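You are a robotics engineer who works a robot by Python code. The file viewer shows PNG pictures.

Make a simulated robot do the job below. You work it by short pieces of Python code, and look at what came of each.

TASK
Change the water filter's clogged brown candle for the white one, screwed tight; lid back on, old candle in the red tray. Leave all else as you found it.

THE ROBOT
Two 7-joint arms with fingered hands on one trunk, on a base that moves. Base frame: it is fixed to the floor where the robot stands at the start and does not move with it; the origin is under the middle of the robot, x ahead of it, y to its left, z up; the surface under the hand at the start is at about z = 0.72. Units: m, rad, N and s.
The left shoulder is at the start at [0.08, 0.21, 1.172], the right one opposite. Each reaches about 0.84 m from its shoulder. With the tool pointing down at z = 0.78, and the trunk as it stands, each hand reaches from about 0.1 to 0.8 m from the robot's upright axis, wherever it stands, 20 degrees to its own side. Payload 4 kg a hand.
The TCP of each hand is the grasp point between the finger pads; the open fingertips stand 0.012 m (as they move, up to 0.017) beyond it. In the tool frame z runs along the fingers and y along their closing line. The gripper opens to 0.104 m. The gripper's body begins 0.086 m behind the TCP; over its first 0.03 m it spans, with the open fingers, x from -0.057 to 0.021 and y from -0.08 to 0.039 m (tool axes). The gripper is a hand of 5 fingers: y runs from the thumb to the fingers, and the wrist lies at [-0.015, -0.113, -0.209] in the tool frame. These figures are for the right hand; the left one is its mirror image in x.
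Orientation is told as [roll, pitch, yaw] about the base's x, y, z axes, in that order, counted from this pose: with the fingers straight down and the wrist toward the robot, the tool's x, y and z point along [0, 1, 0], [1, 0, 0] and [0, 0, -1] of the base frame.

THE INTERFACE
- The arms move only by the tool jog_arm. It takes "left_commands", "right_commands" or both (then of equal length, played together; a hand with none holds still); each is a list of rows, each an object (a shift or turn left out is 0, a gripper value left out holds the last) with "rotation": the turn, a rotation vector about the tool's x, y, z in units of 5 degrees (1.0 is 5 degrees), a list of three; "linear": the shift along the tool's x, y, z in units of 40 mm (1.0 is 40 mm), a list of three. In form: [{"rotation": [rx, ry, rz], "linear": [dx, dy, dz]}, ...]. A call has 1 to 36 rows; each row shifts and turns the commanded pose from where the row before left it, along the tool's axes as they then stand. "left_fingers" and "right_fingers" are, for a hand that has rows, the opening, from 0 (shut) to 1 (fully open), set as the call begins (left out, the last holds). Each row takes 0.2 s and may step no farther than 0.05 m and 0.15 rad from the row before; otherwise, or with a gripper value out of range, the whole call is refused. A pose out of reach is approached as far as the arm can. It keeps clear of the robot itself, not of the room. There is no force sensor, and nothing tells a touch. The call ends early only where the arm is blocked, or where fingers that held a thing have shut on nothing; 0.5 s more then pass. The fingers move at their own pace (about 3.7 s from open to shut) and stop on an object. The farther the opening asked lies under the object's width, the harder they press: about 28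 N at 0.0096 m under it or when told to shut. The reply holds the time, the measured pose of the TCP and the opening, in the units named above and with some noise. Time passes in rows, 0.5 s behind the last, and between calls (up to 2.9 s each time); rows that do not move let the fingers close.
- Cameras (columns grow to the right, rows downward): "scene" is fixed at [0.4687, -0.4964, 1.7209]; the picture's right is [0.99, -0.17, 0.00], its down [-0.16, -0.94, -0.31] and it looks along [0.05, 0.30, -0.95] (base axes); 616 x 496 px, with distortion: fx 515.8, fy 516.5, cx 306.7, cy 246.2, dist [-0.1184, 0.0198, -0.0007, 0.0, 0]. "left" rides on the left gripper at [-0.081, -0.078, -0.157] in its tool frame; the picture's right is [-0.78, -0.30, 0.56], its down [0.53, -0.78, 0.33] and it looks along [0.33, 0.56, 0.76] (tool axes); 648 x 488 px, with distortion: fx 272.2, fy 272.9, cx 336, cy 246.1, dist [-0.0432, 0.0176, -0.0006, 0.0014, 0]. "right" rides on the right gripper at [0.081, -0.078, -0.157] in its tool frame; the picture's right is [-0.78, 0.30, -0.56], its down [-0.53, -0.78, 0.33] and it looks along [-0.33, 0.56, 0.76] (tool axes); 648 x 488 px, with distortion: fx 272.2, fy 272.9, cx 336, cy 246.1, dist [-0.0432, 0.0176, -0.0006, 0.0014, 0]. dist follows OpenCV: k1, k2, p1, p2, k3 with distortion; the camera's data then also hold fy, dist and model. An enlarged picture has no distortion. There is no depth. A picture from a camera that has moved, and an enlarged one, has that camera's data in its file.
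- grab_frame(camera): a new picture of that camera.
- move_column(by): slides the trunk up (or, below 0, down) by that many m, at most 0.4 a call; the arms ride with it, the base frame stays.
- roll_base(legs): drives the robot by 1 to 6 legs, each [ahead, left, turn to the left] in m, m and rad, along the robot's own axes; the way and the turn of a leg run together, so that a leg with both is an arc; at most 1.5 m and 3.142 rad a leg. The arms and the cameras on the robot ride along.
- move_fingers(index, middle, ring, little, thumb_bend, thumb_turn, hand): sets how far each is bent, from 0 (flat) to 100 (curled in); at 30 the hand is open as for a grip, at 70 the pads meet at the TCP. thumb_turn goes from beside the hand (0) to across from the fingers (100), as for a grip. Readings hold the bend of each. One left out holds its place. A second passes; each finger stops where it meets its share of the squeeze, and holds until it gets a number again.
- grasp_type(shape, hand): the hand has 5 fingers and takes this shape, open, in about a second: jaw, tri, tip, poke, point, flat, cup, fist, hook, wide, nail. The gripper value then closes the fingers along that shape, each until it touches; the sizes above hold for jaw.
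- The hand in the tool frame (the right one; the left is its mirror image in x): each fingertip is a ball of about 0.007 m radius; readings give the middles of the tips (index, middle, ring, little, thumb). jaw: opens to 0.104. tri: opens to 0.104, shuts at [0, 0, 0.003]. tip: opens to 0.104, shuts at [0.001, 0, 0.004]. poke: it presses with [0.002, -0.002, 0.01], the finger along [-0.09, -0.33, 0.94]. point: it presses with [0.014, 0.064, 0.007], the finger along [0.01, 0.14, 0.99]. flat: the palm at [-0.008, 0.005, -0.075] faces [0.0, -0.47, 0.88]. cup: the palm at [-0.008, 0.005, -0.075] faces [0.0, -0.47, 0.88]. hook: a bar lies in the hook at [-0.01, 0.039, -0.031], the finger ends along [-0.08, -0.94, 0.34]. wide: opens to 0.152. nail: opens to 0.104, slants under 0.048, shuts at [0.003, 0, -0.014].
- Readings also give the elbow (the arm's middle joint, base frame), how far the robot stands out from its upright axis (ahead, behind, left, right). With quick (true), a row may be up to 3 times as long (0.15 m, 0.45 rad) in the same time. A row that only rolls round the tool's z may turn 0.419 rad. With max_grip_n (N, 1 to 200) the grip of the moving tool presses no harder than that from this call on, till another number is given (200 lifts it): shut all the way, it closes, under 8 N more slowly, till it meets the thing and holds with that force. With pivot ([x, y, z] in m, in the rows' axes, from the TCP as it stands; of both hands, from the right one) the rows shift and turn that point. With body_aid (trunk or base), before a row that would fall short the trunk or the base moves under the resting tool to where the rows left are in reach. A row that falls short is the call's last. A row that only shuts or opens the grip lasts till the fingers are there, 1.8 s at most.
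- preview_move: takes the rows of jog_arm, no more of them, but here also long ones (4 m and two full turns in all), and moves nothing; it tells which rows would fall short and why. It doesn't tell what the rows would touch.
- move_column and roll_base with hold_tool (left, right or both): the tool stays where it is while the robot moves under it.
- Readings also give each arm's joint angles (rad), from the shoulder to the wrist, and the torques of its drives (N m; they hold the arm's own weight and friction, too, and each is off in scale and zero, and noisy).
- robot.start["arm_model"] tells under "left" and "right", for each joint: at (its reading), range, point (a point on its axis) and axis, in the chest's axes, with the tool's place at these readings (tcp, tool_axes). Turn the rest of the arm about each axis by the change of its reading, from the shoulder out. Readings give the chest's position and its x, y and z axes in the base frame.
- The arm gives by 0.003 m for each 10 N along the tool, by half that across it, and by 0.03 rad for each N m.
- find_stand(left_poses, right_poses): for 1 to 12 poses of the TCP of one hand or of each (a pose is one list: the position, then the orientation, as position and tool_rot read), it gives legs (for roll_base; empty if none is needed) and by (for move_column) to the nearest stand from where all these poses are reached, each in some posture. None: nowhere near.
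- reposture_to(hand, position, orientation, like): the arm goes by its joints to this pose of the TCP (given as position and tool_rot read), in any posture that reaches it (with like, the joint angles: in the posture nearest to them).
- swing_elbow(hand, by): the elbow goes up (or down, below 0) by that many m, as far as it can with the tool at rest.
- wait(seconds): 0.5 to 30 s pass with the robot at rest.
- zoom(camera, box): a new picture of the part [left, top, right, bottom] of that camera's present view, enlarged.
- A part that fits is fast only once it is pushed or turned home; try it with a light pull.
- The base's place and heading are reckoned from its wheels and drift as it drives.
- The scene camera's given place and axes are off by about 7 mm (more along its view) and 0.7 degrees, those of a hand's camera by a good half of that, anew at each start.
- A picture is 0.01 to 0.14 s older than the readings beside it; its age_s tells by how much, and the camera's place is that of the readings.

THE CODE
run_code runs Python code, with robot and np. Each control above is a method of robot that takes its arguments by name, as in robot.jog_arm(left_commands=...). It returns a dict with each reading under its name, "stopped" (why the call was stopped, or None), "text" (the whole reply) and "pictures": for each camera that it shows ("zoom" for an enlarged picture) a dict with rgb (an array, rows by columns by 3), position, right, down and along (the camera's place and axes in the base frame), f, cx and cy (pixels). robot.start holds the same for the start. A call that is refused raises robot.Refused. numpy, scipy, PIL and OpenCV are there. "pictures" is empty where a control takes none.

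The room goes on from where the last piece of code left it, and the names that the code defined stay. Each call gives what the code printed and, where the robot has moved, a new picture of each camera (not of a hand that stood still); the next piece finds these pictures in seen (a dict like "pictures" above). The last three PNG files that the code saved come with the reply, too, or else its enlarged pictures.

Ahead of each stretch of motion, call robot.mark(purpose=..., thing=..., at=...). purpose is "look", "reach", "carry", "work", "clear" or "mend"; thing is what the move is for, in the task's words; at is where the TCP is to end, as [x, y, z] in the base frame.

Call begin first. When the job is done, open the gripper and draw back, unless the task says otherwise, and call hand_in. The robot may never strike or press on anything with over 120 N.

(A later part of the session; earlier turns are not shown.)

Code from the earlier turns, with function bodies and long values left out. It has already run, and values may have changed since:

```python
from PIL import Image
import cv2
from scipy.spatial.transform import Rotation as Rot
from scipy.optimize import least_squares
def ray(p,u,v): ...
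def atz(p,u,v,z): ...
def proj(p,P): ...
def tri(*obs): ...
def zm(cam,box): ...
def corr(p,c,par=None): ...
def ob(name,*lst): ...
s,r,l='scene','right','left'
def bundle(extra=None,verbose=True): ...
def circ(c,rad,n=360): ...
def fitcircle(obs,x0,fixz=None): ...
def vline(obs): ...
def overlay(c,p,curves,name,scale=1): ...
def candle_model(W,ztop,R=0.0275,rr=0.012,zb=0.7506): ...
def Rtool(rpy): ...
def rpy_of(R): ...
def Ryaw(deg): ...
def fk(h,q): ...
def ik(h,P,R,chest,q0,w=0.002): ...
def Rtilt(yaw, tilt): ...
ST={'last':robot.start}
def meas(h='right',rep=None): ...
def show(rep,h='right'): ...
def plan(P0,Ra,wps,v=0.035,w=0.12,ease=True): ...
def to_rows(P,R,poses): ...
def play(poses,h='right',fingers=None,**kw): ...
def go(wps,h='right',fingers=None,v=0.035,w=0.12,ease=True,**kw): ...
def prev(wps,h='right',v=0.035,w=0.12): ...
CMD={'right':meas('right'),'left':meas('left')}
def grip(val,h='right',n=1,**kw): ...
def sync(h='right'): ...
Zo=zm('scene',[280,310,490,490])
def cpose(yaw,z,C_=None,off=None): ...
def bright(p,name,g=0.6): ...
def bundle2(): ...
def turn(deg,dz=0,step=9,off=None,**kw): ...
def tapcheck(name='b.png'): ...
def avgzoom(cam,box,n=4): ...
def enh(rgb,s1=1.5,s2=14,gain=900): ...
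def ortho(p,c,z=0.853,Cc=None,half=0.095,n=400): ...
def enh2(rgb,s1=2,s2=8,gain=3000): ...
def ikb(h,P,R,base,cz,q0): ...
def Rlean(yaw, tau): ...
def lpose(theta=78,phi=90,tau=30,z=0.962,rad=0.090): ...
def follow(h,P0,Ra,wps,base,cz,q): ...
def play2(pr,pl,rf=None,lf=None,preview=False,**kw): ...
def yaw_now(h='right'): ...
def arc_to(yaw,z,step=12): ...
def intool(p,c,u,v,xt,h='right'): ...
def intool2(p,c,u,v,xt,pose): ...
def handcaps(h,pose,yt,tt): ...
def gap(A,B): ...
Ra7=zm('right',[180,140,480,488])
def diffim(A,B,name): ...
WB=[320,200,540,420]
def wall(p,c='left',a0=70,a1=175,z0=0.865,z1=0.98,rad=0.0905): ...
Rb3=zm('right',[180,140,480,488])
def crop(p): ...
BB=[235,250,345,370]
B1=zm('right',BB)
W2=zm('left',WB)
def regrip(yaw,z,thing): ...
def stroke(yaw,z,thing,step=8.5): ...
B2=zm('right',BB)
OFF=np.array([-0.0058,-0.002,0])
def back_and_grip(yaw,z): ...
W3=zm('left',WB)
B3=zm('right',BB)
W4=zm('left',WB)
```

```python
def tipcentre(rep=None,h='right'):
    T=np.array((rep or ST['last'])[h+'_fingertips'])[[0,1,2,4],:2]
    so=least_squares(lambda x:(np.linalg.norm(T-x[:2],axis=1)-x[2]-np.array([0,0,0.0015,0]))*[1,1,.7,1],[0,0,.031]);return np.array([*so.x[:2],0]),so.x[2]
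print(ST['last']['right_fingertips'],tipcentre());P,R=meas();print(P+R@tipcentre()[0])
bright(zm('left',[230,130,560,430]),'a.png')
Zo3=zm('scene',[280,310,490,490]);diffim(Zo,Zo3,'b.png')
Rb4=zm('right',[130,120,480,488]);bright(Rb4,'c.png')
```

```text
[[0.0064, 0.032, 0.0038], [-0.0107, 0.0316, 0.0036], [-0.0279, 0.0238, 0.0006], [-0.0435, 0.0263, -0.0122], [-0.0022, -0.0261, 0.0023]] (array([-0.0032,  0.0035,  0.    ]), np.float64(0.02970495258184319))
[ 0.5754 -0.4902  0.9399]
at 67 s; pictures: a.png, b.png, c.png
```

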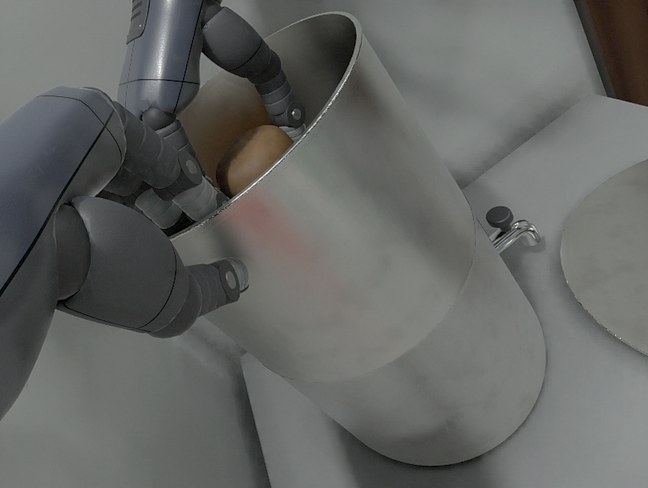

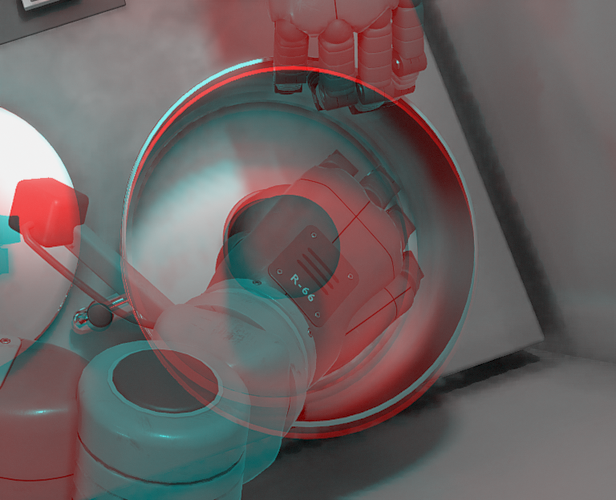

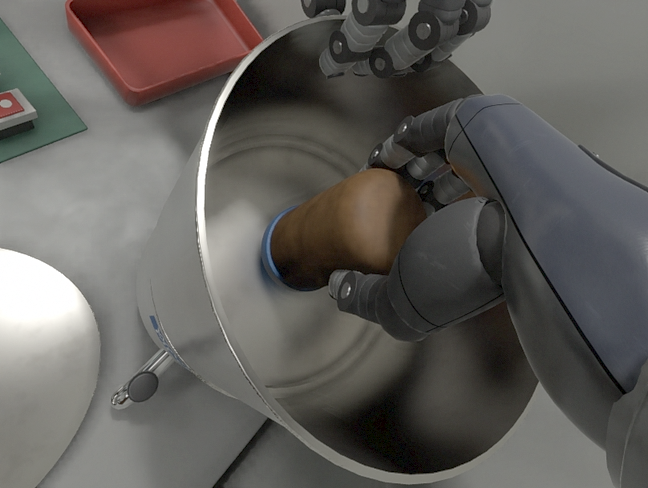

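```python
def wrench(dtau,h='right',rep=None):
    rep=rep or ST['last'];q=np.array(rep[h+'_joint angles']);p0,R_,_=fk(h,q);J=np.zeros((6,7))
    for i in range(7):
        d=np.zeros(7);d[i]=1e-5;p1,R1,_=fk(h,q+d);J[:3,i]=(p1-p0)/1e-5;J[3:,i]=Rot.from_matrix(R1@R_.T).as_rotvec()/1e-5
    A=np.array(rep['chest axes']).T;J=np.vstack([A@J[:3],A@J[3:]])
    sg=np.array([.35,.5,.25,.25,.08,.1,.04]);pr=np.array([20,20,20,1.5,1.5,1.5])
    M=J.T/sg[:,None];H=M.T@M+np.diag(1/pr**2);w=np.linalg.solve(H,M.T@(np.array(dtau)/sg))
    return w.round(2),np.sqrt(np.diag(np.linalg.inv(H))).round(2)
TF32=np.array([-0.4,14.8,3.2,6.2,0.77,0.2,-0.14])
print(wrench(np.array(ST['last']['right_joint torques'])-TF32))
print(wrench(np.array([-0.53, 14.79, 3.27, 6.26, 1.15, -1.07, -0.05])-TF32))
print(wrench(np.array([1.29, 16.42, 4.06, 6.33, 0.59, -0.62, -0.14])-TF32))
```

```text
(array([-3.82,  7.88,  3.2 ,  0.41,  0.36,  0.44]), array([2.03, 1.15, 0.72, 0.25, 0.44, 0.25]))
(array([-2.27, -0.08,  2.76,  0.47,  0.71,  0.52]), array([2.03, 1.15, 0.72, 0.25, 0.44, 0.25]))
(array([-3.24, -2.9 ,  4.58,  0.32,  0.5 ,  0.35]), array([2.03, 1.15, 0.72, 0.25, 0.44, 0.25]))
at 67 s; pictures: none, as the robot has not moved
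```

```python
C=np.array([0.574,-0.492]);OFF0=np.array([-0.0058,-0.002,0])
def regrip(yaw,z,thing):
    global OFF
    OFF=OFF0.copy()
    robot.mark(purpose='work',thing=thing,at=cpose(yaw,z)[0].tolist())
    grip(0.7);rep=back_and_grip(yaw,z)
    OFF,rr=tipcentre();P,R=meas();print('centre in tool',OFF,rr,'world',P+R@OFF)
    return rep
regrip(-68,0.941,'clogged brown candle')
W3=zm('left',WB)
rep=stroke(32,0.944,'clogged brown candle')
print(wrench(np.array(rep['right_joint torques'])-TF32))
B4=zm('right',BB);W4=zm('left',WB)
diffim(B2,B4,'a.png');diffim(W3,W4,'b.png');bright(B4,'c.png')
```

```text
t 68.4 stopped None pos [0.5686, -0.486, 0.9403] rot [ 0.   0.2 32.1] open 0.071 bend [42.0, 42.0, 42.0, 43.0, 43.0, 99.0]
   q [0.511, 0.991, -0.754, 0.897, 1.119, -1.297, -0.923] tau [-0.65, 14.55, 3.2, 5.91, 0.73, 0.2, -0.12] elbow [0.1958, -0.4716, 1.097] chest [0.0618, -0.0529, 1.2724]
   tips [[0.0053, 0.0435, 0.0042], [-0.0114, 0.0434, 0.0043], [-0.0283, 0.0437, 0.0004], [-0.0421, 0.0446, -0.0131], [-0.0002, -0.0444, 0.0028]]
t 71.4 stopped None pos [0.5782, -0.4915, 0.9407] rot [ -0.1  -0.1 -67.8] open 0.0708 bend [42.0, 42.0, 42.0, 43.0, 44.0, 99.0]
   q [0.227, 0.892, -0.749, 1.077, -0.035, -1.536, 1.176] tau [-0.58, 14.48, 2.27, 6.22, -0.51, 0.02, -0.16] elbow [0.2273, -0.4126, 1.0738] chest [0.062, -0.0527, 1.2724]
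   rows 13 err mm [-1.9  0.2 -0.3] deg [-0.13  0.01  0.22]
t 73.3 stopped None pos [0.5789, -0.4903, 0.9398] rot [  0.1  -0.1 -67.7] open 0.0388 bend [54.0, 53.0, 59.0, 60.0, 55.0, 100.0]
   q [0.227, 0.892, -0.747, 1.079, -0.033, -1.536, 1.175] tau [0.63, 15.06, 2.77, 5.98, -1.17, -0.05, -0.12] elbow [0.2273, -0.4126, 1.0738] chest [0.0621, -0.0527, 1.2724]
   tips [[0.0057, 0.0288, 0.0036], [-0.0119, 0.0284, 0.0037], [-0.0279, 0.0215, 0.0002], [-0.0426, 0.0224, -0.0124], [-0.0001, -0.0304, 0.0034]]
centre in tool [-0.0038 -0.0003  0.    ] 0.030361377846907303 world [ 0.5752 -0.4915  0.9398]
t 76.4 stopped None pos [0.5722, -0.4894, 0.9411] rot [-0.5 -0.3 32.1] open 0.0371 bend [53.0, 52.0, 60.0, 60.0, 55.0, 100.0]
   q [0.511, 0.997, -0.757, 0.885, 1.127, -1.283, -0.939] tau [0.7, 15.91, 3.85, 6.02, 0.7, -1.0, -0.06] elbow [0.1966, -0.4736, 1.0984] chest [0.0619, -0.0517, 1.2714]
   rows 13 err mm [-0.  -0.8 -2.9] deg [-0.21 -0.53  0.14]
t 76.4 stopped None pos [0.5904, -0.4048, 0.9679] rot [  0.3 -27.6 -93.8] open 0.0035 bend [70.0, 70.0, 63.0, 55.0, 68.0, 100.0]
   q [-0.372, 0.88, 0.215, 0.759, 0.874, -1.108, -1.269] tau [2.87, 12.71, -0.39, 4.29, 0.31, 1.91, 0.41] elbow [0.3682, -0.0378, 1.0693] chest [0.0619, -0.0517, 1.2714]
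(array([-2.06, -2.85,  4.2 ,  0.54,  1.01,  0.58]), array([2.05, 1.15, 0.72, 0.25, 0.44, 0.25]))
at 76 s; pictures: scene, a.png, b.png, c.png
```

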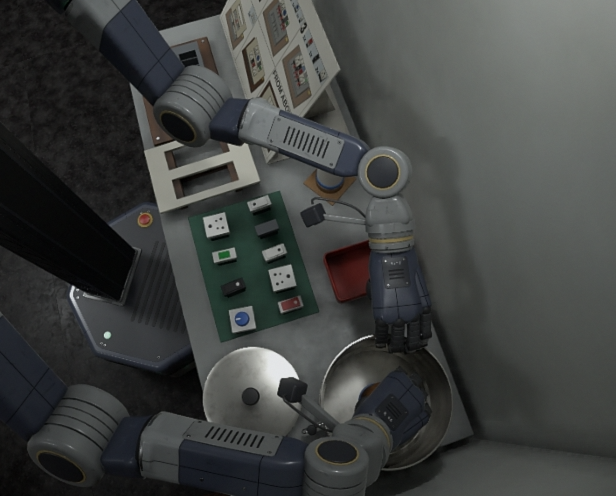

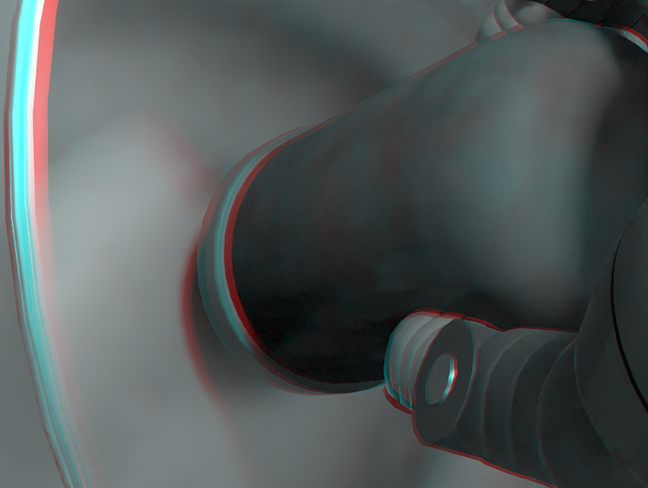

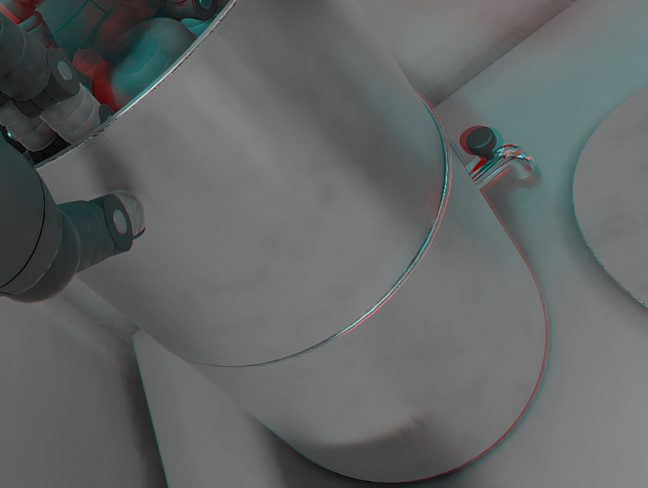

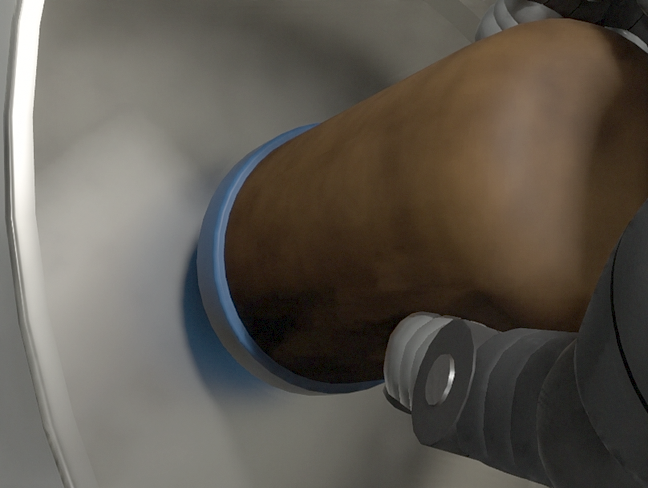

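```python
def crop2(p): return enh2(p['rgb'],4,16,2200)[10:400,190:648]
Image.fromarray(np.vstack([np.hstack([crop2(B1),crop2(B2)]),np.hstack([crop2(B3),crop2(B4)])])).save('a.png')
def crop3(p):
    x=np.asarray(p['rgb'],float);x=cv2.GaussianBlur(x,(0,0),4);g=np.log(x[...,0]+1)-np.log(x[...,1]+1)
    return np.clip(128+(g-np.median(g[150:280,300:500]))*1500,0,255).astype(np.uint8)[10:400,190:648]
Image.fromarray(np.vstack([np.hstack([crop3(B1),crop3(B2)]),np.hstack([crop3(B3),crop3(B4)])])).save('b.png')
```

```text
at 76 s; pictures: a.png, b.png
```

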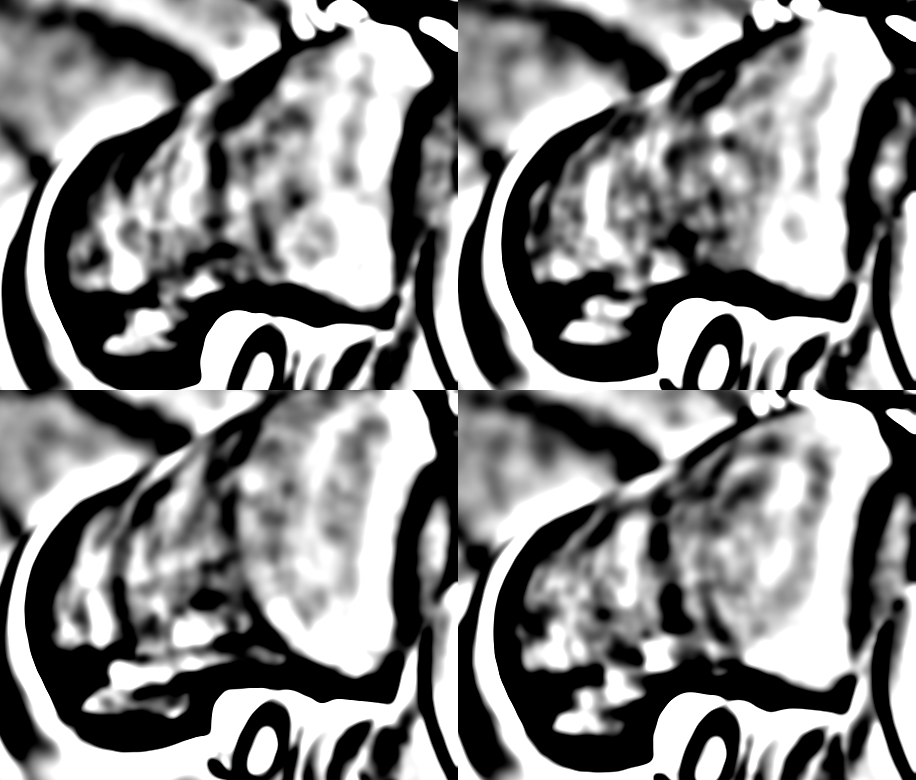

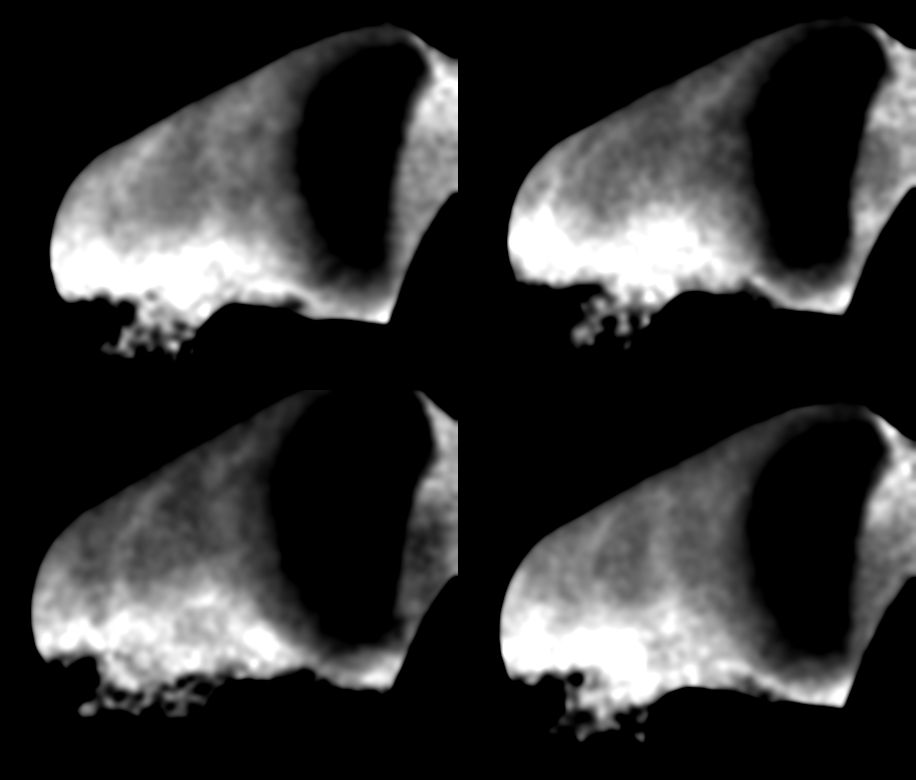

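```python
P,R=CMD['right']
robot.mark(purpose='work',thing='clogged brown candle',at=(P+[0,0,.004]).tolist())
rep=play([(P+[0,0,.002],R),(P+[0,0,.004],R)]);show(rep,'left')
print(wrench(np.array(rep['right_joint torques'])-TF32))
B5=zm('right',BB);W5=zm('left',WB)
diffim(B4,B5,'a.png');diffim(W4,W5,'b.png')
```

```text
t 77.1 stopped None pos [0.5721, -0.4895, 0.9423] rot [-0.2  0.2 32.1] open 0.0371 bend [54.0, 52.0, 60.0, 60.0, 55.0, 100.0]
   q [0.508, 1.005, -0.757, 0.881, 1.126, -1.293, -0.929] tau [0.02, 17.47, 4.34, 7.35, 1.28, -0.46, 0.01] elbow [0.198, -0.4759, 1.0994] chest [0.0623, -0.052, 1.2714]
   rows 2 err mm [-0.1 -0.9 -5.7] deg [-0.29  0.02  0.09]
t 77.1 stopped None pos [0.5922, -0.4051, 0.9678] rot [  0.2 -27.6 -93.8] open 0.0037 bend [70.0, 70.0, 63.0, 55.0, 68.0, 100.0]
   q [-0.372, 0.88, 0.215, 0.761, 0.874, -1.11, -1.267] tau [2.41, 12.1, -0.52, 4.49, 0.34, 1.81, 0.42] elbow [0.3682, -0.0378, 1.0693] chest [0.0623, -0.052, 1.2714]
(array([-1.49, -1.01,  7.  ,  0.34,  0.7 ,  0.35]), array([2.05, 1.15, 0.72, 0.25, 0.44, 0.25]))
at 77 s; pictures: scene, a.png, b.png
```

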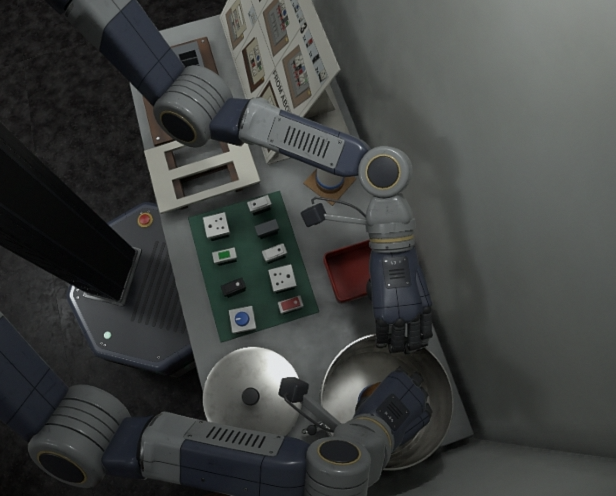

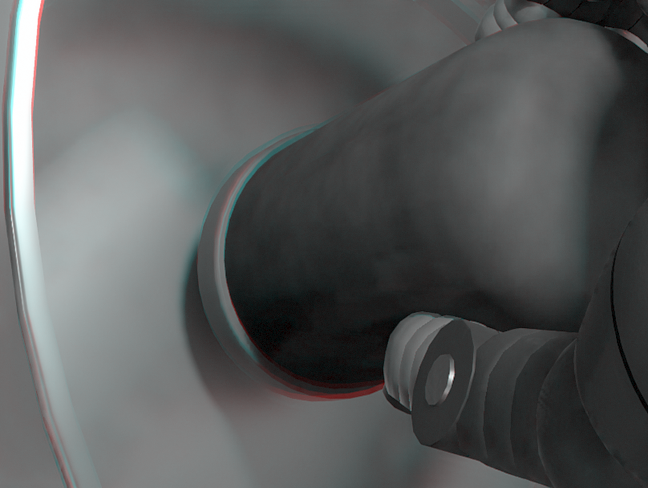

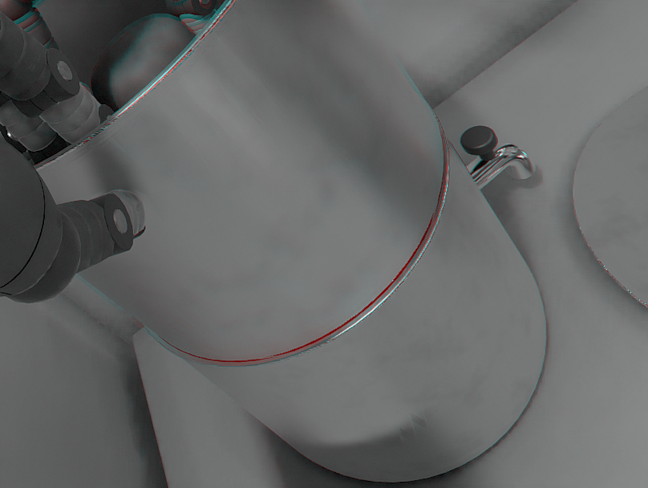

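```python
P,R=CMD['right']
robot.mark(purpose='work',thing='clogged brown candle',at=cpose(32,0.942)[0].tolist())
rep=play([(P+[0,0,-.003],R),(P+[0,0,-.006],R)])
regrip(-68,0.942,'clogged brown candle')
W3=zm('left',WB)
rep=stroke(32,0.9475,'clogged brown candle')
print(wrench(np.array(rep['right_joint torques'])-TF32))
B6=zm('right',BB);W4=zm('left',WB)
diffim(B4,B6,'a.png');diffim(W3,W4,'b.png');bright(B6,'c.png')
```

```text
t 77.8 stopped None pos [0.5704, -0.4903, 0.941] rot [-0.4 -0.1 32.2] open 0.0374 bend [54.0, 53.0, 61.0, 60.0, 55.0, 100.0]
   q [0.504, 1.002, -0.754, 0.873, 1.126, -1.286, -0.939] tau [-0.92, 14.87, 3.64, 6.09, 0.9, -0.28, -0.08] elbow [0.1982, -0.4748, 1.0971] chest [0.0614, -0.0531, 1.2732]
   rows 2 err mm [-1.8 -1.7 -1. ] deg [-0.31 -0.26  0.2 ]
t 79.2 stopped None pos [0.5716, -0.4883, 0.9405] rot [ 0.1  0.2 32.2] open 0.0727 bend [42.0, 42.0, 42.0, 43.0, 43.0, 99.0]
   q [0.503, 1.002, -0.754, 0.869, 1.126, -1.288, -0.935] tau [-0.49, 15.1, 3.53, 5.87, 0.78, 0.23, -0.12] elbow [0.198, -0.4716, 1.0983] chest [0.0613, -0.0527, 1.2731]
   tips [[0.0076, 0.0446, 0.0042], [-0.0109, 0.0444, 0.004], [-0.028, 0.0434, 0.0002], [-0.0431, 0.0449, -0.0129], [-0.0003, -0.0453, 0.003]]
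t 82.2 stopped None pos [0.5785, -0.4907, 0.9406] rot [  0.1  -0.1 -68. ] open 0.0728 bend [42.0, 42.0, 42.0, 43.0, 43.0, 99.0]
   q [0.234, 0.897, -0.764, 1.08, -0.024, -1.538, 1.183] tau [-0.56, 14.53, 2.4, 5.61, -0.61, 0.03, -0.19] elbow [0.231, -0.4189, 1.0761] chest [0.0618, -0.0532, 1.2739]
   rows 13 err mm [-1.6  1.  -1.4] deg [-0.03 -0.07 -0.01]
t 84.6 stopped None pos [0.5789, -0.4903, 0.9405] rot [  0.1  -0.2 -67.5] open 0.0408 bend [52.0, 53.0, 58.0, 48.0, 55.0, 100.0]
   q [0.236, 0.897, -0.766, 1.082, -0.021, -1.536, 1.18] tau [1.11, 14.1, 2.81, 5.76, -1.13, -0.14, -0.19] elbow [0.231, -0.4189, 1.0761] chest [0.062, -0.0531, 1.2739]
   tips [[0.0059, 0.0295, 0.003], [-0.0115, 0.0293, 0.0035], [-0.0278, 0.0224, 0.0], [-0.0423, 0.038, -0.0123], [-0.0004, -0.0291, 0.0028]]
centre in tool [-0.0039  0.0007  0.    ] 0.030098979621715483 world [ 0.5756 -0.4925  0.9405]
t 87.6 stopped None pos [0.5704, -0.4921, 0.9434] rot [-0.3  0.6 32.1] open 0.0405 bend [51.0, 51.0, 58.0, 52.0, 58.0, 100.0]
   q [0.517, 1.007, -0.768, 0.887, 1.129, -1.297, -0.927] tau [-0.31, 16.02, 4.36, 6.91, 1.42, -0.8, -0.03] elbow [0.1933, -0.4759, 1.1014] chest [0.0632, -0.052, 1.2719]
   rows 13 err mm [-0.9 -3.  -4.1] deg [-0.6   0.3   0.09]
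t 87.6 stopped None pos [0.5916, -0.4034, 0.9687] rot [  0.2 -27.4 -93.7] open 0.0031 bend [70.0, 70.0, 63.0, 55.0, 68.0, 100.0]
   q [-0.37, 0.88, 0.215, 0.764, 0.873, -1.112, -1.264] tau [2.05, 12.81, -0.6, 4.14, 0.37, 1.93, 0.34] elbow [0.3684, -0.0391, 1.0627] chest [0.0632, -0.052, 1.2719]
(array([-2.08, -0.93,  5.45,  0.65,  0.62,  0.55]), array([2.04, 1.15, 0.72, 0.25, 0.44, 0.24]))
at 88 s; pictures: scene, right, a.png, b.png, c.png
```

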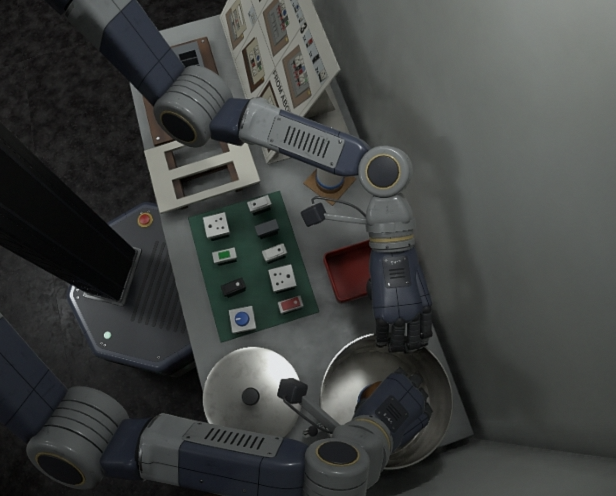

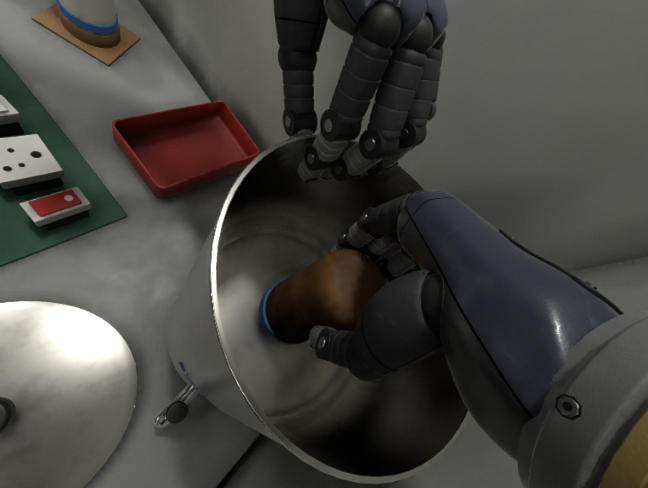

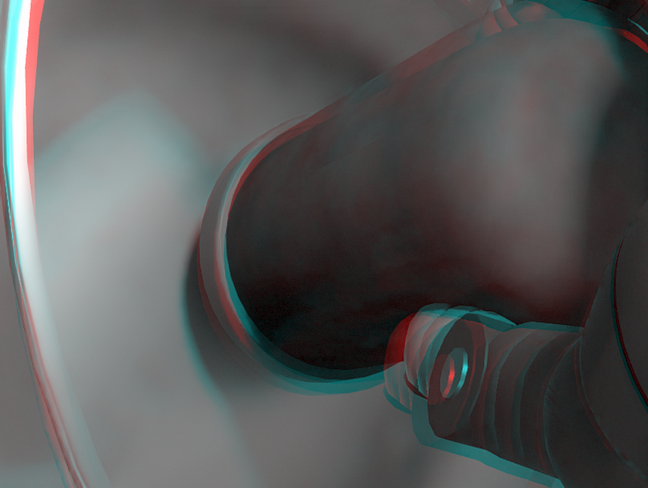

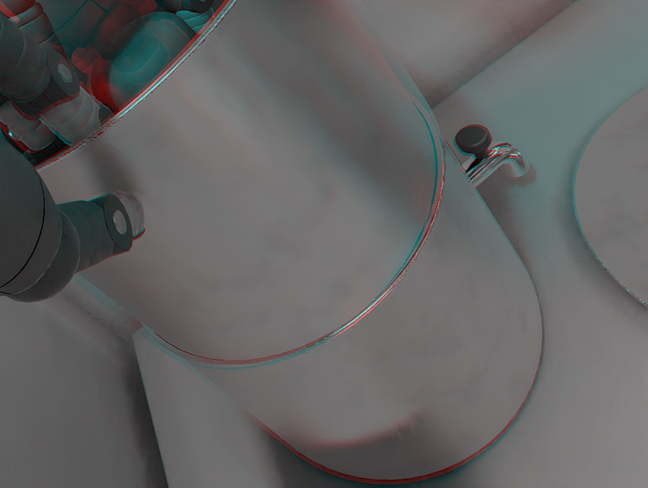

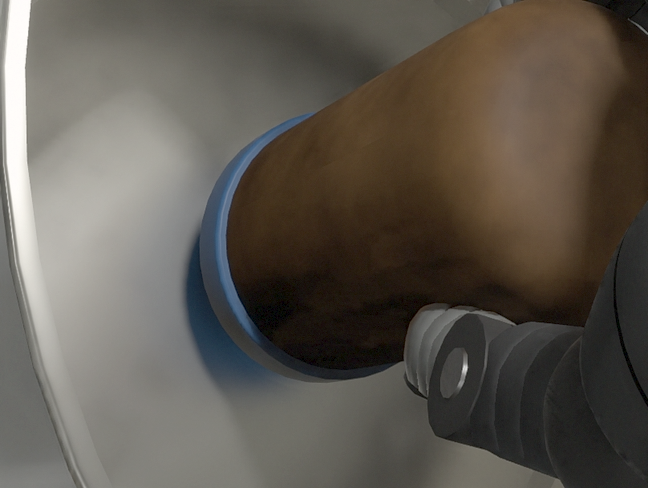

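```python
from scipy.ndimage import map_coordinates
def up(p,box,k=4,g=0.5):
    x=np.asarray(p['rgb'],float)[box[1]:box[3],box[0]:box[2]];return cv2.resize((255*(x/255)**g).astype(np.uint8),None,fx=k,fy=k,interpolation=cv2.INTER_CUBIC)
Image.fromarray(np.hstack([up(w,(90,0,245,130)) for w in (W2,W4)])).save('a.png')
tapcheck('b.png')
Rb5=zm('right',[180,140,480,488]);bright(Rb5,'c.png')
```

```text
at 88 s; pictures: a.png, b.png, c.png
```

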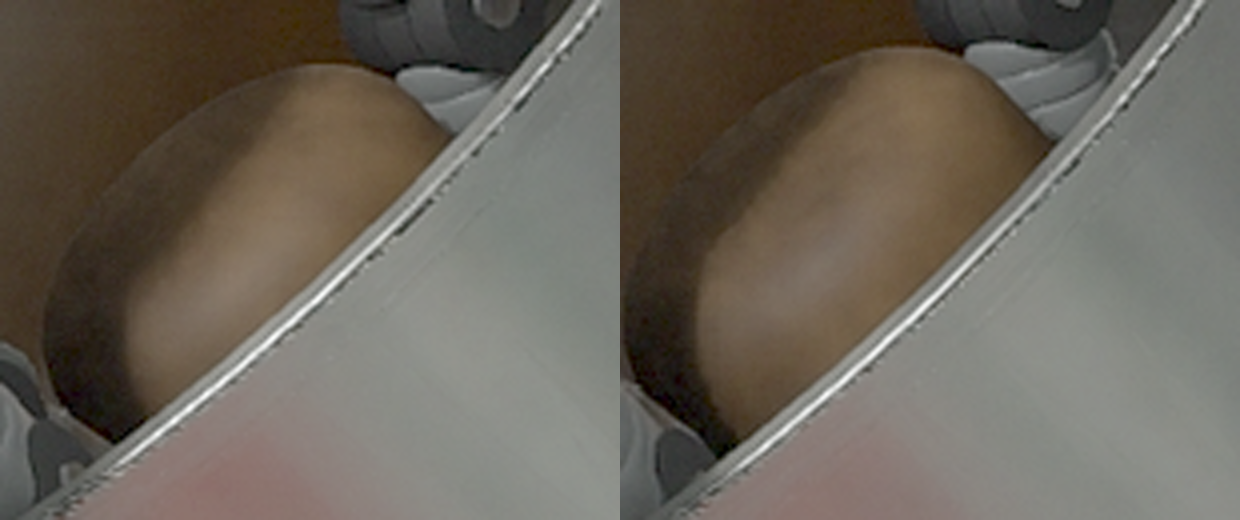

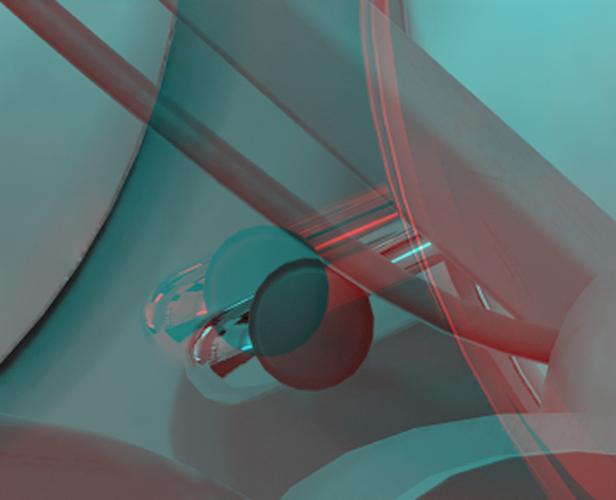

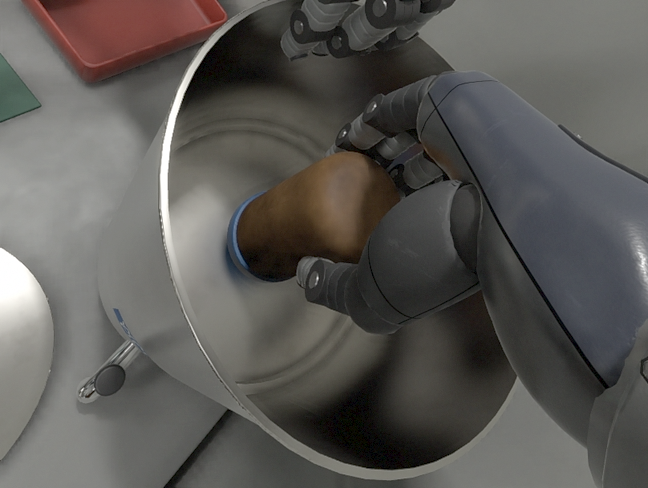

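```python
C=np.array([0.5748,-0.492]);OFF0=np.array([-0.0065,-0.003,0])
regrip(-68,0.943,'clogged brown candle')
W3=zm('left',WB)
rep=stroke(32,0.948,'clogged brown candle')
print(wrench(np.array(rep['right_joint torques'])-TF32))
B7=zm('right',BB);W4=zm('left',WB)
Image.fromarray(np.hstack([up(w,(80,0,245,130),3) for w in (W2,W4)])).save('a.png');diffim(W3,W4,'b.png');bright(B7,'c.png')
```

```text
t 89.6 stopped None pos [0.5691, -0.4893, 0.9461] rot [-0.1  0.4 32.3] open 0.0718 bend [42.0, 42.0, 42.0, 43.0, 43.0, 99.0]
   q [0.517, 1.009, -0.766, 0.89, 1.133, -1.302, -0.923] tau [-0.16, 14.2, 3.16, 5.94, 0.68, 0.19, -0.13] elbow [0.1955, -0.4748, 1.1023] chest [0.0608, -0.0532, 1.2732]
   tips [[0.0068, 0.0436, 0.0038], [-0.0112, 0.0438, 0.0034], [-0.0267, 0.0442, 0.0], [-0.0434, 0.0452, -0.0138], [0.0, -0.0455, 0.003]]
t 92.7 stopped None pos [0.5815, -0.4925, 0.9411] rot [ -0.2  -0.4 -67.7] open 0.0718 bend [42.0, 42.0, 42.0, 43.0, 43.0, 99.0]
   q [0.244, 0.915, -0.803, 1.07, 0.002, -1.534, 1.201] tau [-0.86, 14.4, 2.61, 6.19, -0.55, -0.09, -0.05] elbow [0.2297, -0.4213, 1.0787] chest [0.0612, -0.053, 1.2733]
   rows 13 err mm [-0.5 -0.2 -1.9] deg [-0.46  0.06  0.33]
t 94.6 stopped None pos [0.5815, -0.4904, 0.9414] rot [ -0.1  -0.3 -67.7] open 0.0405 bend [52.0, 52.0, 58.0, 47.0, 55.0, 100.0]
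   q [0.243, 0.915, -0.803, 1.072, 0.003, -1.536, 1.201] tau [0.54, 14.33, 2.78, 5.4, -1.07, 0.12, -0.09] elbow [0.2297, -0.4213, 1.0787] chest [0.061, -0.0527, 1.2732]
   tips [[0.0056, 0.0297, 0.004], [-0.0105, 0.03, 0.0037], [-0.0268, 0.0233, -0.0006], [-0.043, 0.0396, -0.012], [-0.0001, -0.0293, 0.0032]]
centre in tool [-0.0039  0.0007  0.    ] 0.03030596867632838 world [ 0.5782 -0.4926  0.9414]
t 97.6 stopped None pos [0.5726, -0.4908, 0.9452] rot [-0.3 -0.1 32.1] open 0.0397 bend [52.0, 51.0, 59.0, 51.0, 58.0, 100.0]
   q [0.52, 1.012, -0.777, 0.887, 1.145, -1.29, -0.929] tau [-0.5, 16.4, 4.44, 7.39, 1.56, -1.13, 0.04] elbow [0.1962, -0.4776, 1.1023] chest [0.0636, -0.0532, 1.2713]
   rows 13 err mm [ 0.5 -1.7 -2.8] deg [-0.26 -0.23  0.14]
t 97.6 stopped None pos [0.5917, -0.4034, 0.9682] rot [  0.1 -27.5 -93.6] open 0.0043 bend [71.0, 70.0, 63.0, 55.0, 68.0, 100.0]
   q [-0.372, 0.878, 0.215, 0.766, 0.873, -1.112, -1.264] tau [1.91, 12.65, -0.52, 4.55, 0.45, 2.06, 0.32] elbow [0.3689, -0.0365, 1.0647] chest [0.0636, -0.0532, 1.2713]
(array([-3.58,  0.13,  7.35,  0.49,  0.73,  0.5 ]), array([2.04, 1.15, 0.72, 0.25, 0.44, 0.25]))
at 98 s; pictures: scene, a.png, b.png, c.png
```

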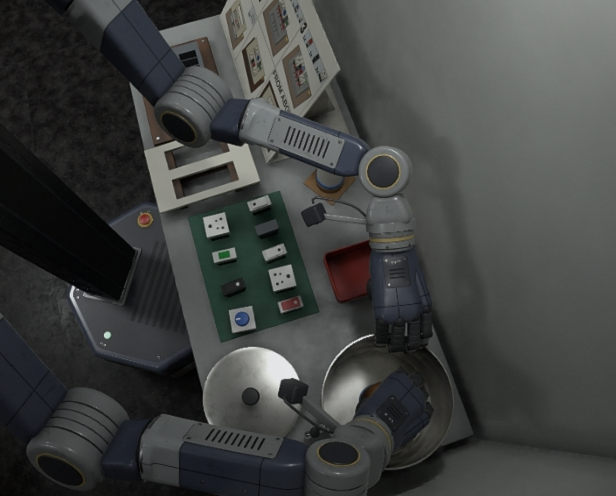

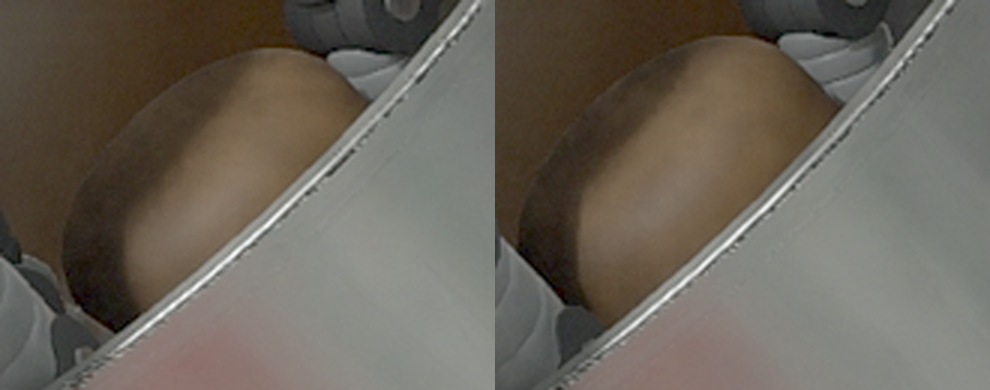

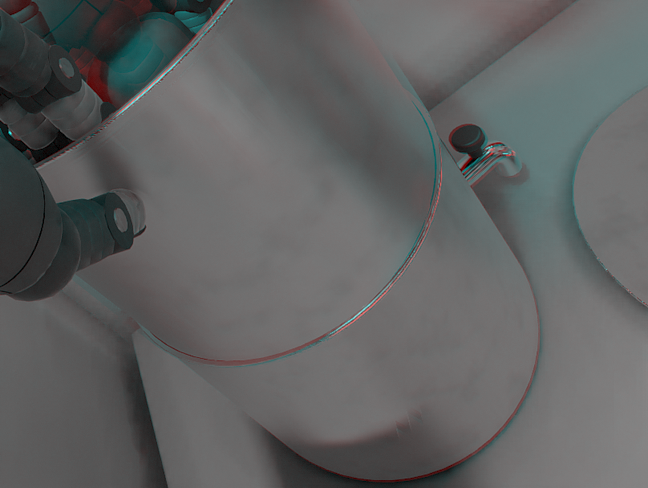

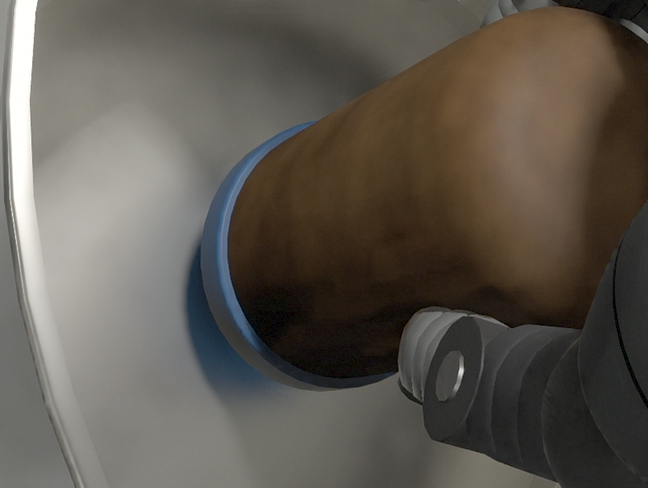

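```python
Rb6=zm('right',[180,140,480,488])
ims=[up(p,(140,0,560,488),2,0.5) for p in (Ra7,Rb3,Rb6)]
for i,n in enumerate('abc'): Image.fromarray(ims[i]).save(n+'.png')
```

```text
at 98 s; pictures: a.png, b.png, c.png
```

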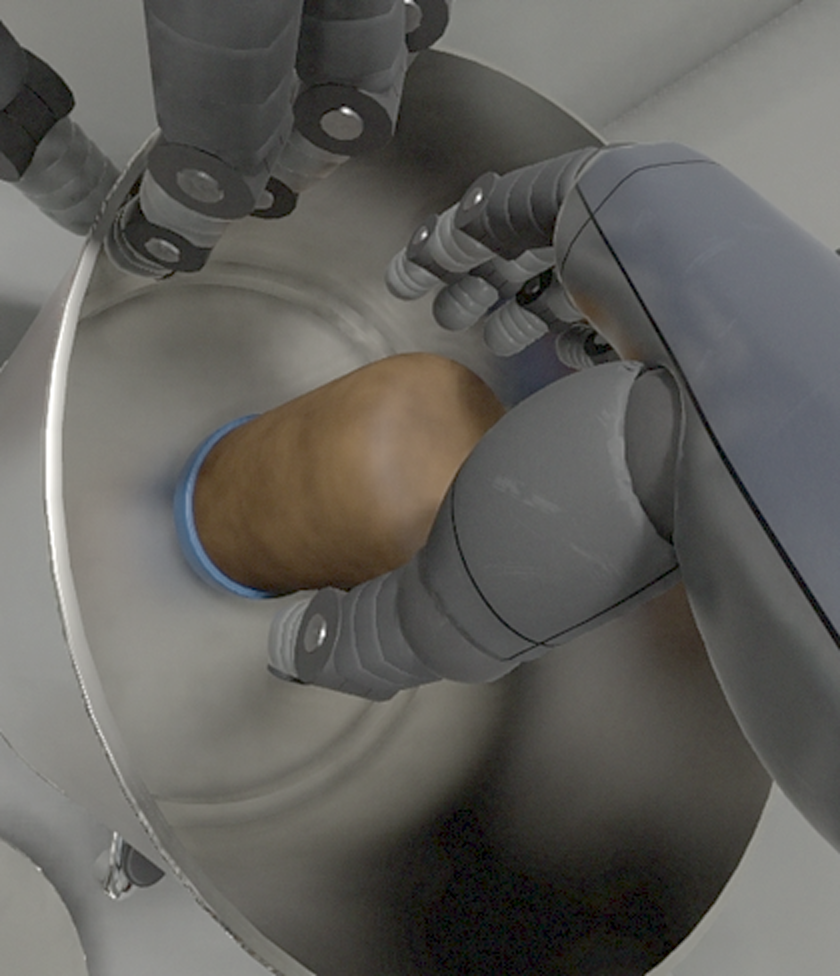

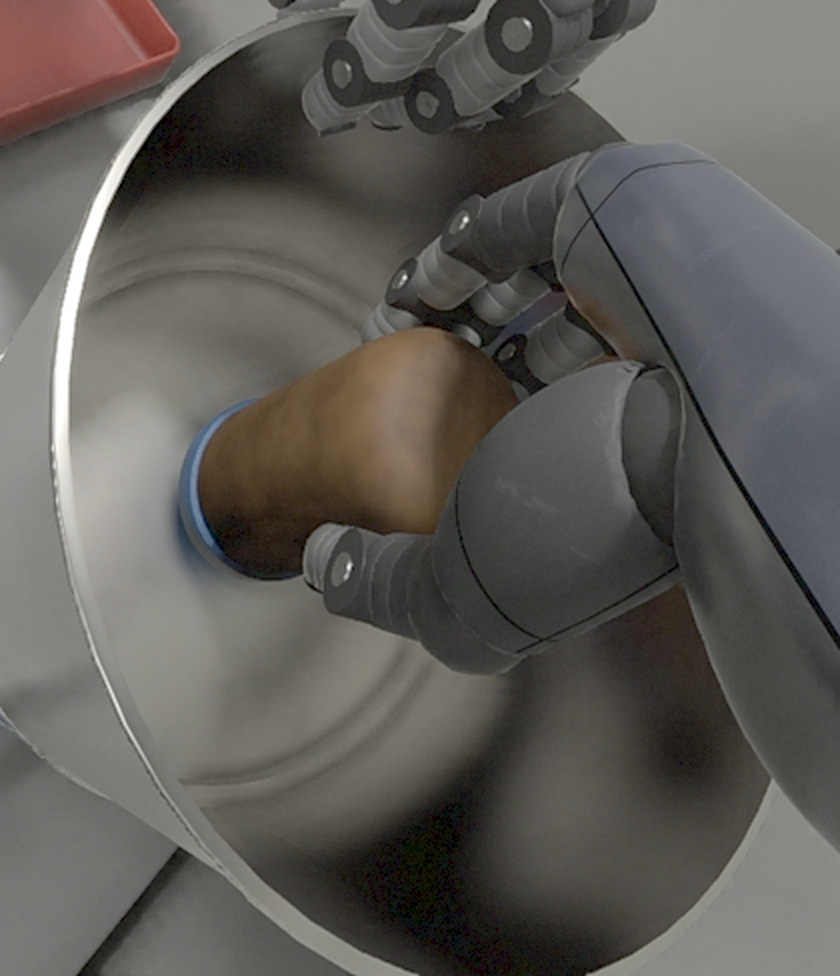

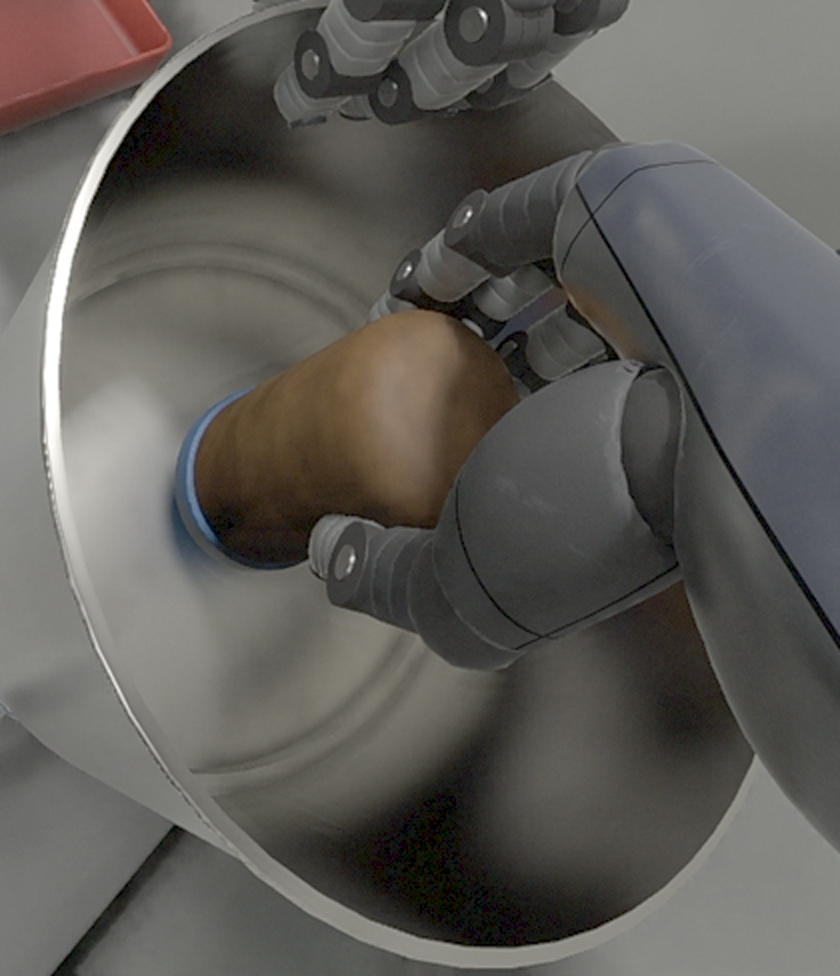

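```python
def cv(L): return np.array([(140+(x+.5)/2-.5,(y+.5)/2-.5) for x,y in L])
def rigidfit(p,rim,base,top):
    q=corr(p,r)
    def rad(pts,O,Rm,h):
        d=np.outer((pts[:,0]-q['cx'])/q['f'],q['right'])+np.outer((pts[:,1]-q['cy'])/q['f'],q['down'])+q['along']
        d=d@Rm;o=(q['position']-O)@Rm;P=o+d*((h-o[2])/d[:,2])[:,None];return np.linalg.norm(P[:,:2],axis=1)
    def res(x):
        Rm=Rot.from_rotvec([x[3],x[4],0]).as_matrix()
        return np.concatenate([rad(rim,x[:3],Rm,0)-.0888,rad(base,x[:3],Rm,-.1186+x[5])-.0272,rad(top,x[:3],Rm,-.0326+x[5])-.026,x[3:5]*.01])
    so=least_squares(res,[.572,-.492,.989,0,0,0],x_scale=.01);return so.x,np.abs(so.fun).max()
print(rigidfit(Rb3,cv([(70,430),(88,280),(125,175),(200,80),(765,790),(715,890),(640,948),(440,972),(330,927),(240,855)]),cv([(198,490),(210,440),(240,410),(210,535),(240,568)]),cv([(425,327),(475,345),(510,385)])))
print(rigidfit(Rb6,cv([(61,400),(78,265),(115,160),(190,68),(745,755),(700,850),(625,915),(490,946),(350,905),(250,835)]),cv([(194,478),(207,428),(235,401),(207,525),(240,560)]),cv([(420,310),(475,330),(512,380)])))
```

```text
(array([ 0.57  , -0.4917,  0.9903, -0.0039,  0.0055,  0.002 ]), np.float64(0.0009448300592823922))
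(array([ 0.5738, -0.4904,  0.9901, -0.0149,  0.0197,  0.007 ]), np.float64(0.0009118447710923933))
at 98 s; pictures: none, as the robot has not moved
```

```python
C=np.array([0.5752,-0.492]);OFF0=np.array([-0.004,0.0003,0])
def cycle_out(z0,dz):
    global W3,W4,B7
    regrip(-68,z0,'clogged brown candle')
    W3=zm('left',WB)
    rep=stroke(32,z0+dz,'clogged brown candle')
    print(wrench(np.array(rep['right_joint torques'])-TF32))
    Bp=B7;B7=zm('right',BB);W4=zm('left',WB)
    diffim(Bp,B7,'a.png');diffim(W3,W4,'b.png')
cycle_out(0.944,0.005)
```

```text
t 98.8 stopped None pos [0.5704, -0.4889, 0.9471] rot [-0.2 -0.1 32.3] open 0.071 bend [42.0, 41.0, 41.0, 43.0, 43.0, 99.0]
   q [0.52, 1.016, -0.777, 0.89, 1.147, -1.299, -0.922] tau [-0.47, 14.96, 3.69, 5.63, 0.78, 0.23, -0.15] elbow [0.1972, -0.4795, 1.1023] chest [0.062, -0.0524, 1.2722]
   tips [[0.0062, 0.0441, 0.0038], [-0.0106, 0.0444, 0.0036], [-0.0272, 0.0441, -0.0006], [-0.0415, 0.044, -0.0133], [-0.0006, -0.0449, 0.0026]]
t 101.9 stopped None pos [0.577, -0.4897, 0.9423] rot [ -0.1  -0.2 -68. ] open 0.0702 bend [42.0, 42.0, 42.0, 43.0, 44.0, 99.0]
   q [0.246, 0.906, -0.792, 1.093, -0.005, -1.552, 1.201] tau [-1.08, 14.25, 2.67, 5.51, -0.64, -0.05, -0.14] elbow [0.2293, -0.4184, 1.0786] chest [0.0623, -0.0521, 1.272]
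   rows 13 err mm [-1.8  0.5 -1.7] deg [-0.23 -0.03 -0.01]
t 103.8 stopped None pos [0.5776, -0.489, 0.943] rot [ -0.1  -0.3 -67.8] open 0.0415 bend [50.0, 51.0, 56.0, 47.0, 57.0, 100.0]
   q [0.248, 0.904, -0.796, 1.096, -0.007, -1.552, 1.199] tau [-0.46, 14.26, 2.64, 5.65, -0.61, -0.09, -0.12] elbow [0.227, -0.4214, 1.0755] chest [0.0622, -0.0519, 1.272]
   tips [[0.0056, 0.0338, 0.0036], [-0.0109, 0.0314, 0.0044], [-0.0271, 0.0266, 0.0002], [-0.0415, 0.0387, -0.0123], [-0.0002, -0.0263, 0.0026]]
centre in tool [-0.0025  0.0038  0.    ] 0.030314432943348676 world [ 0.5767 -0.4935  0.943 ]
t 106.7 stopped None pos [0.57, -0.494, 0.9445] rot [-0.3  0.2 31.9] open 0.041 bend [49.0, 51.0, 56.0, 50.0, 58.0, 100.0]
   q [0.531, 1.018, -0.791, 0.881, 1.155, -1.286, -0.929] tau [-1.17, 15.65, 4.08, 7.18, 1.64, -1.29, 0.02] elbow [0.1956, -0.4765, 1.1019] chest [0.062, -0.0529, 1.2715]
   rows 13 err mm [-0.6 -2.1 -4.5] deg [-0.41  0.01 -0.09]
t 106.7 stopped None pos [0.5918, -0.4041, 0.9676] rot [  0.2 -27.5 -93.8] open 0.0038 bend [71.0, 70.0, 63.0, 54.0, 68.0, 100.0]
   q [-0.372, 0.878, 0.215, 0.764, 0.873, -1.112, -1.264] tau [1.67, 12.78, -0.54, 4.29, 0.49, 2.04, 0.29] elbow [0.3676, -0.0387, 1.0641] chest [0.062, -0.0529, 1.2715]
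(array([-2.6 ,  0.73,  6.11,  0.57,  0.91,  0.64]), array([2.03, 1.16, 0.73, 0.26, 0.44, 0.25]))
at 107 s; pictures: scene, right, a.png, b.png
```

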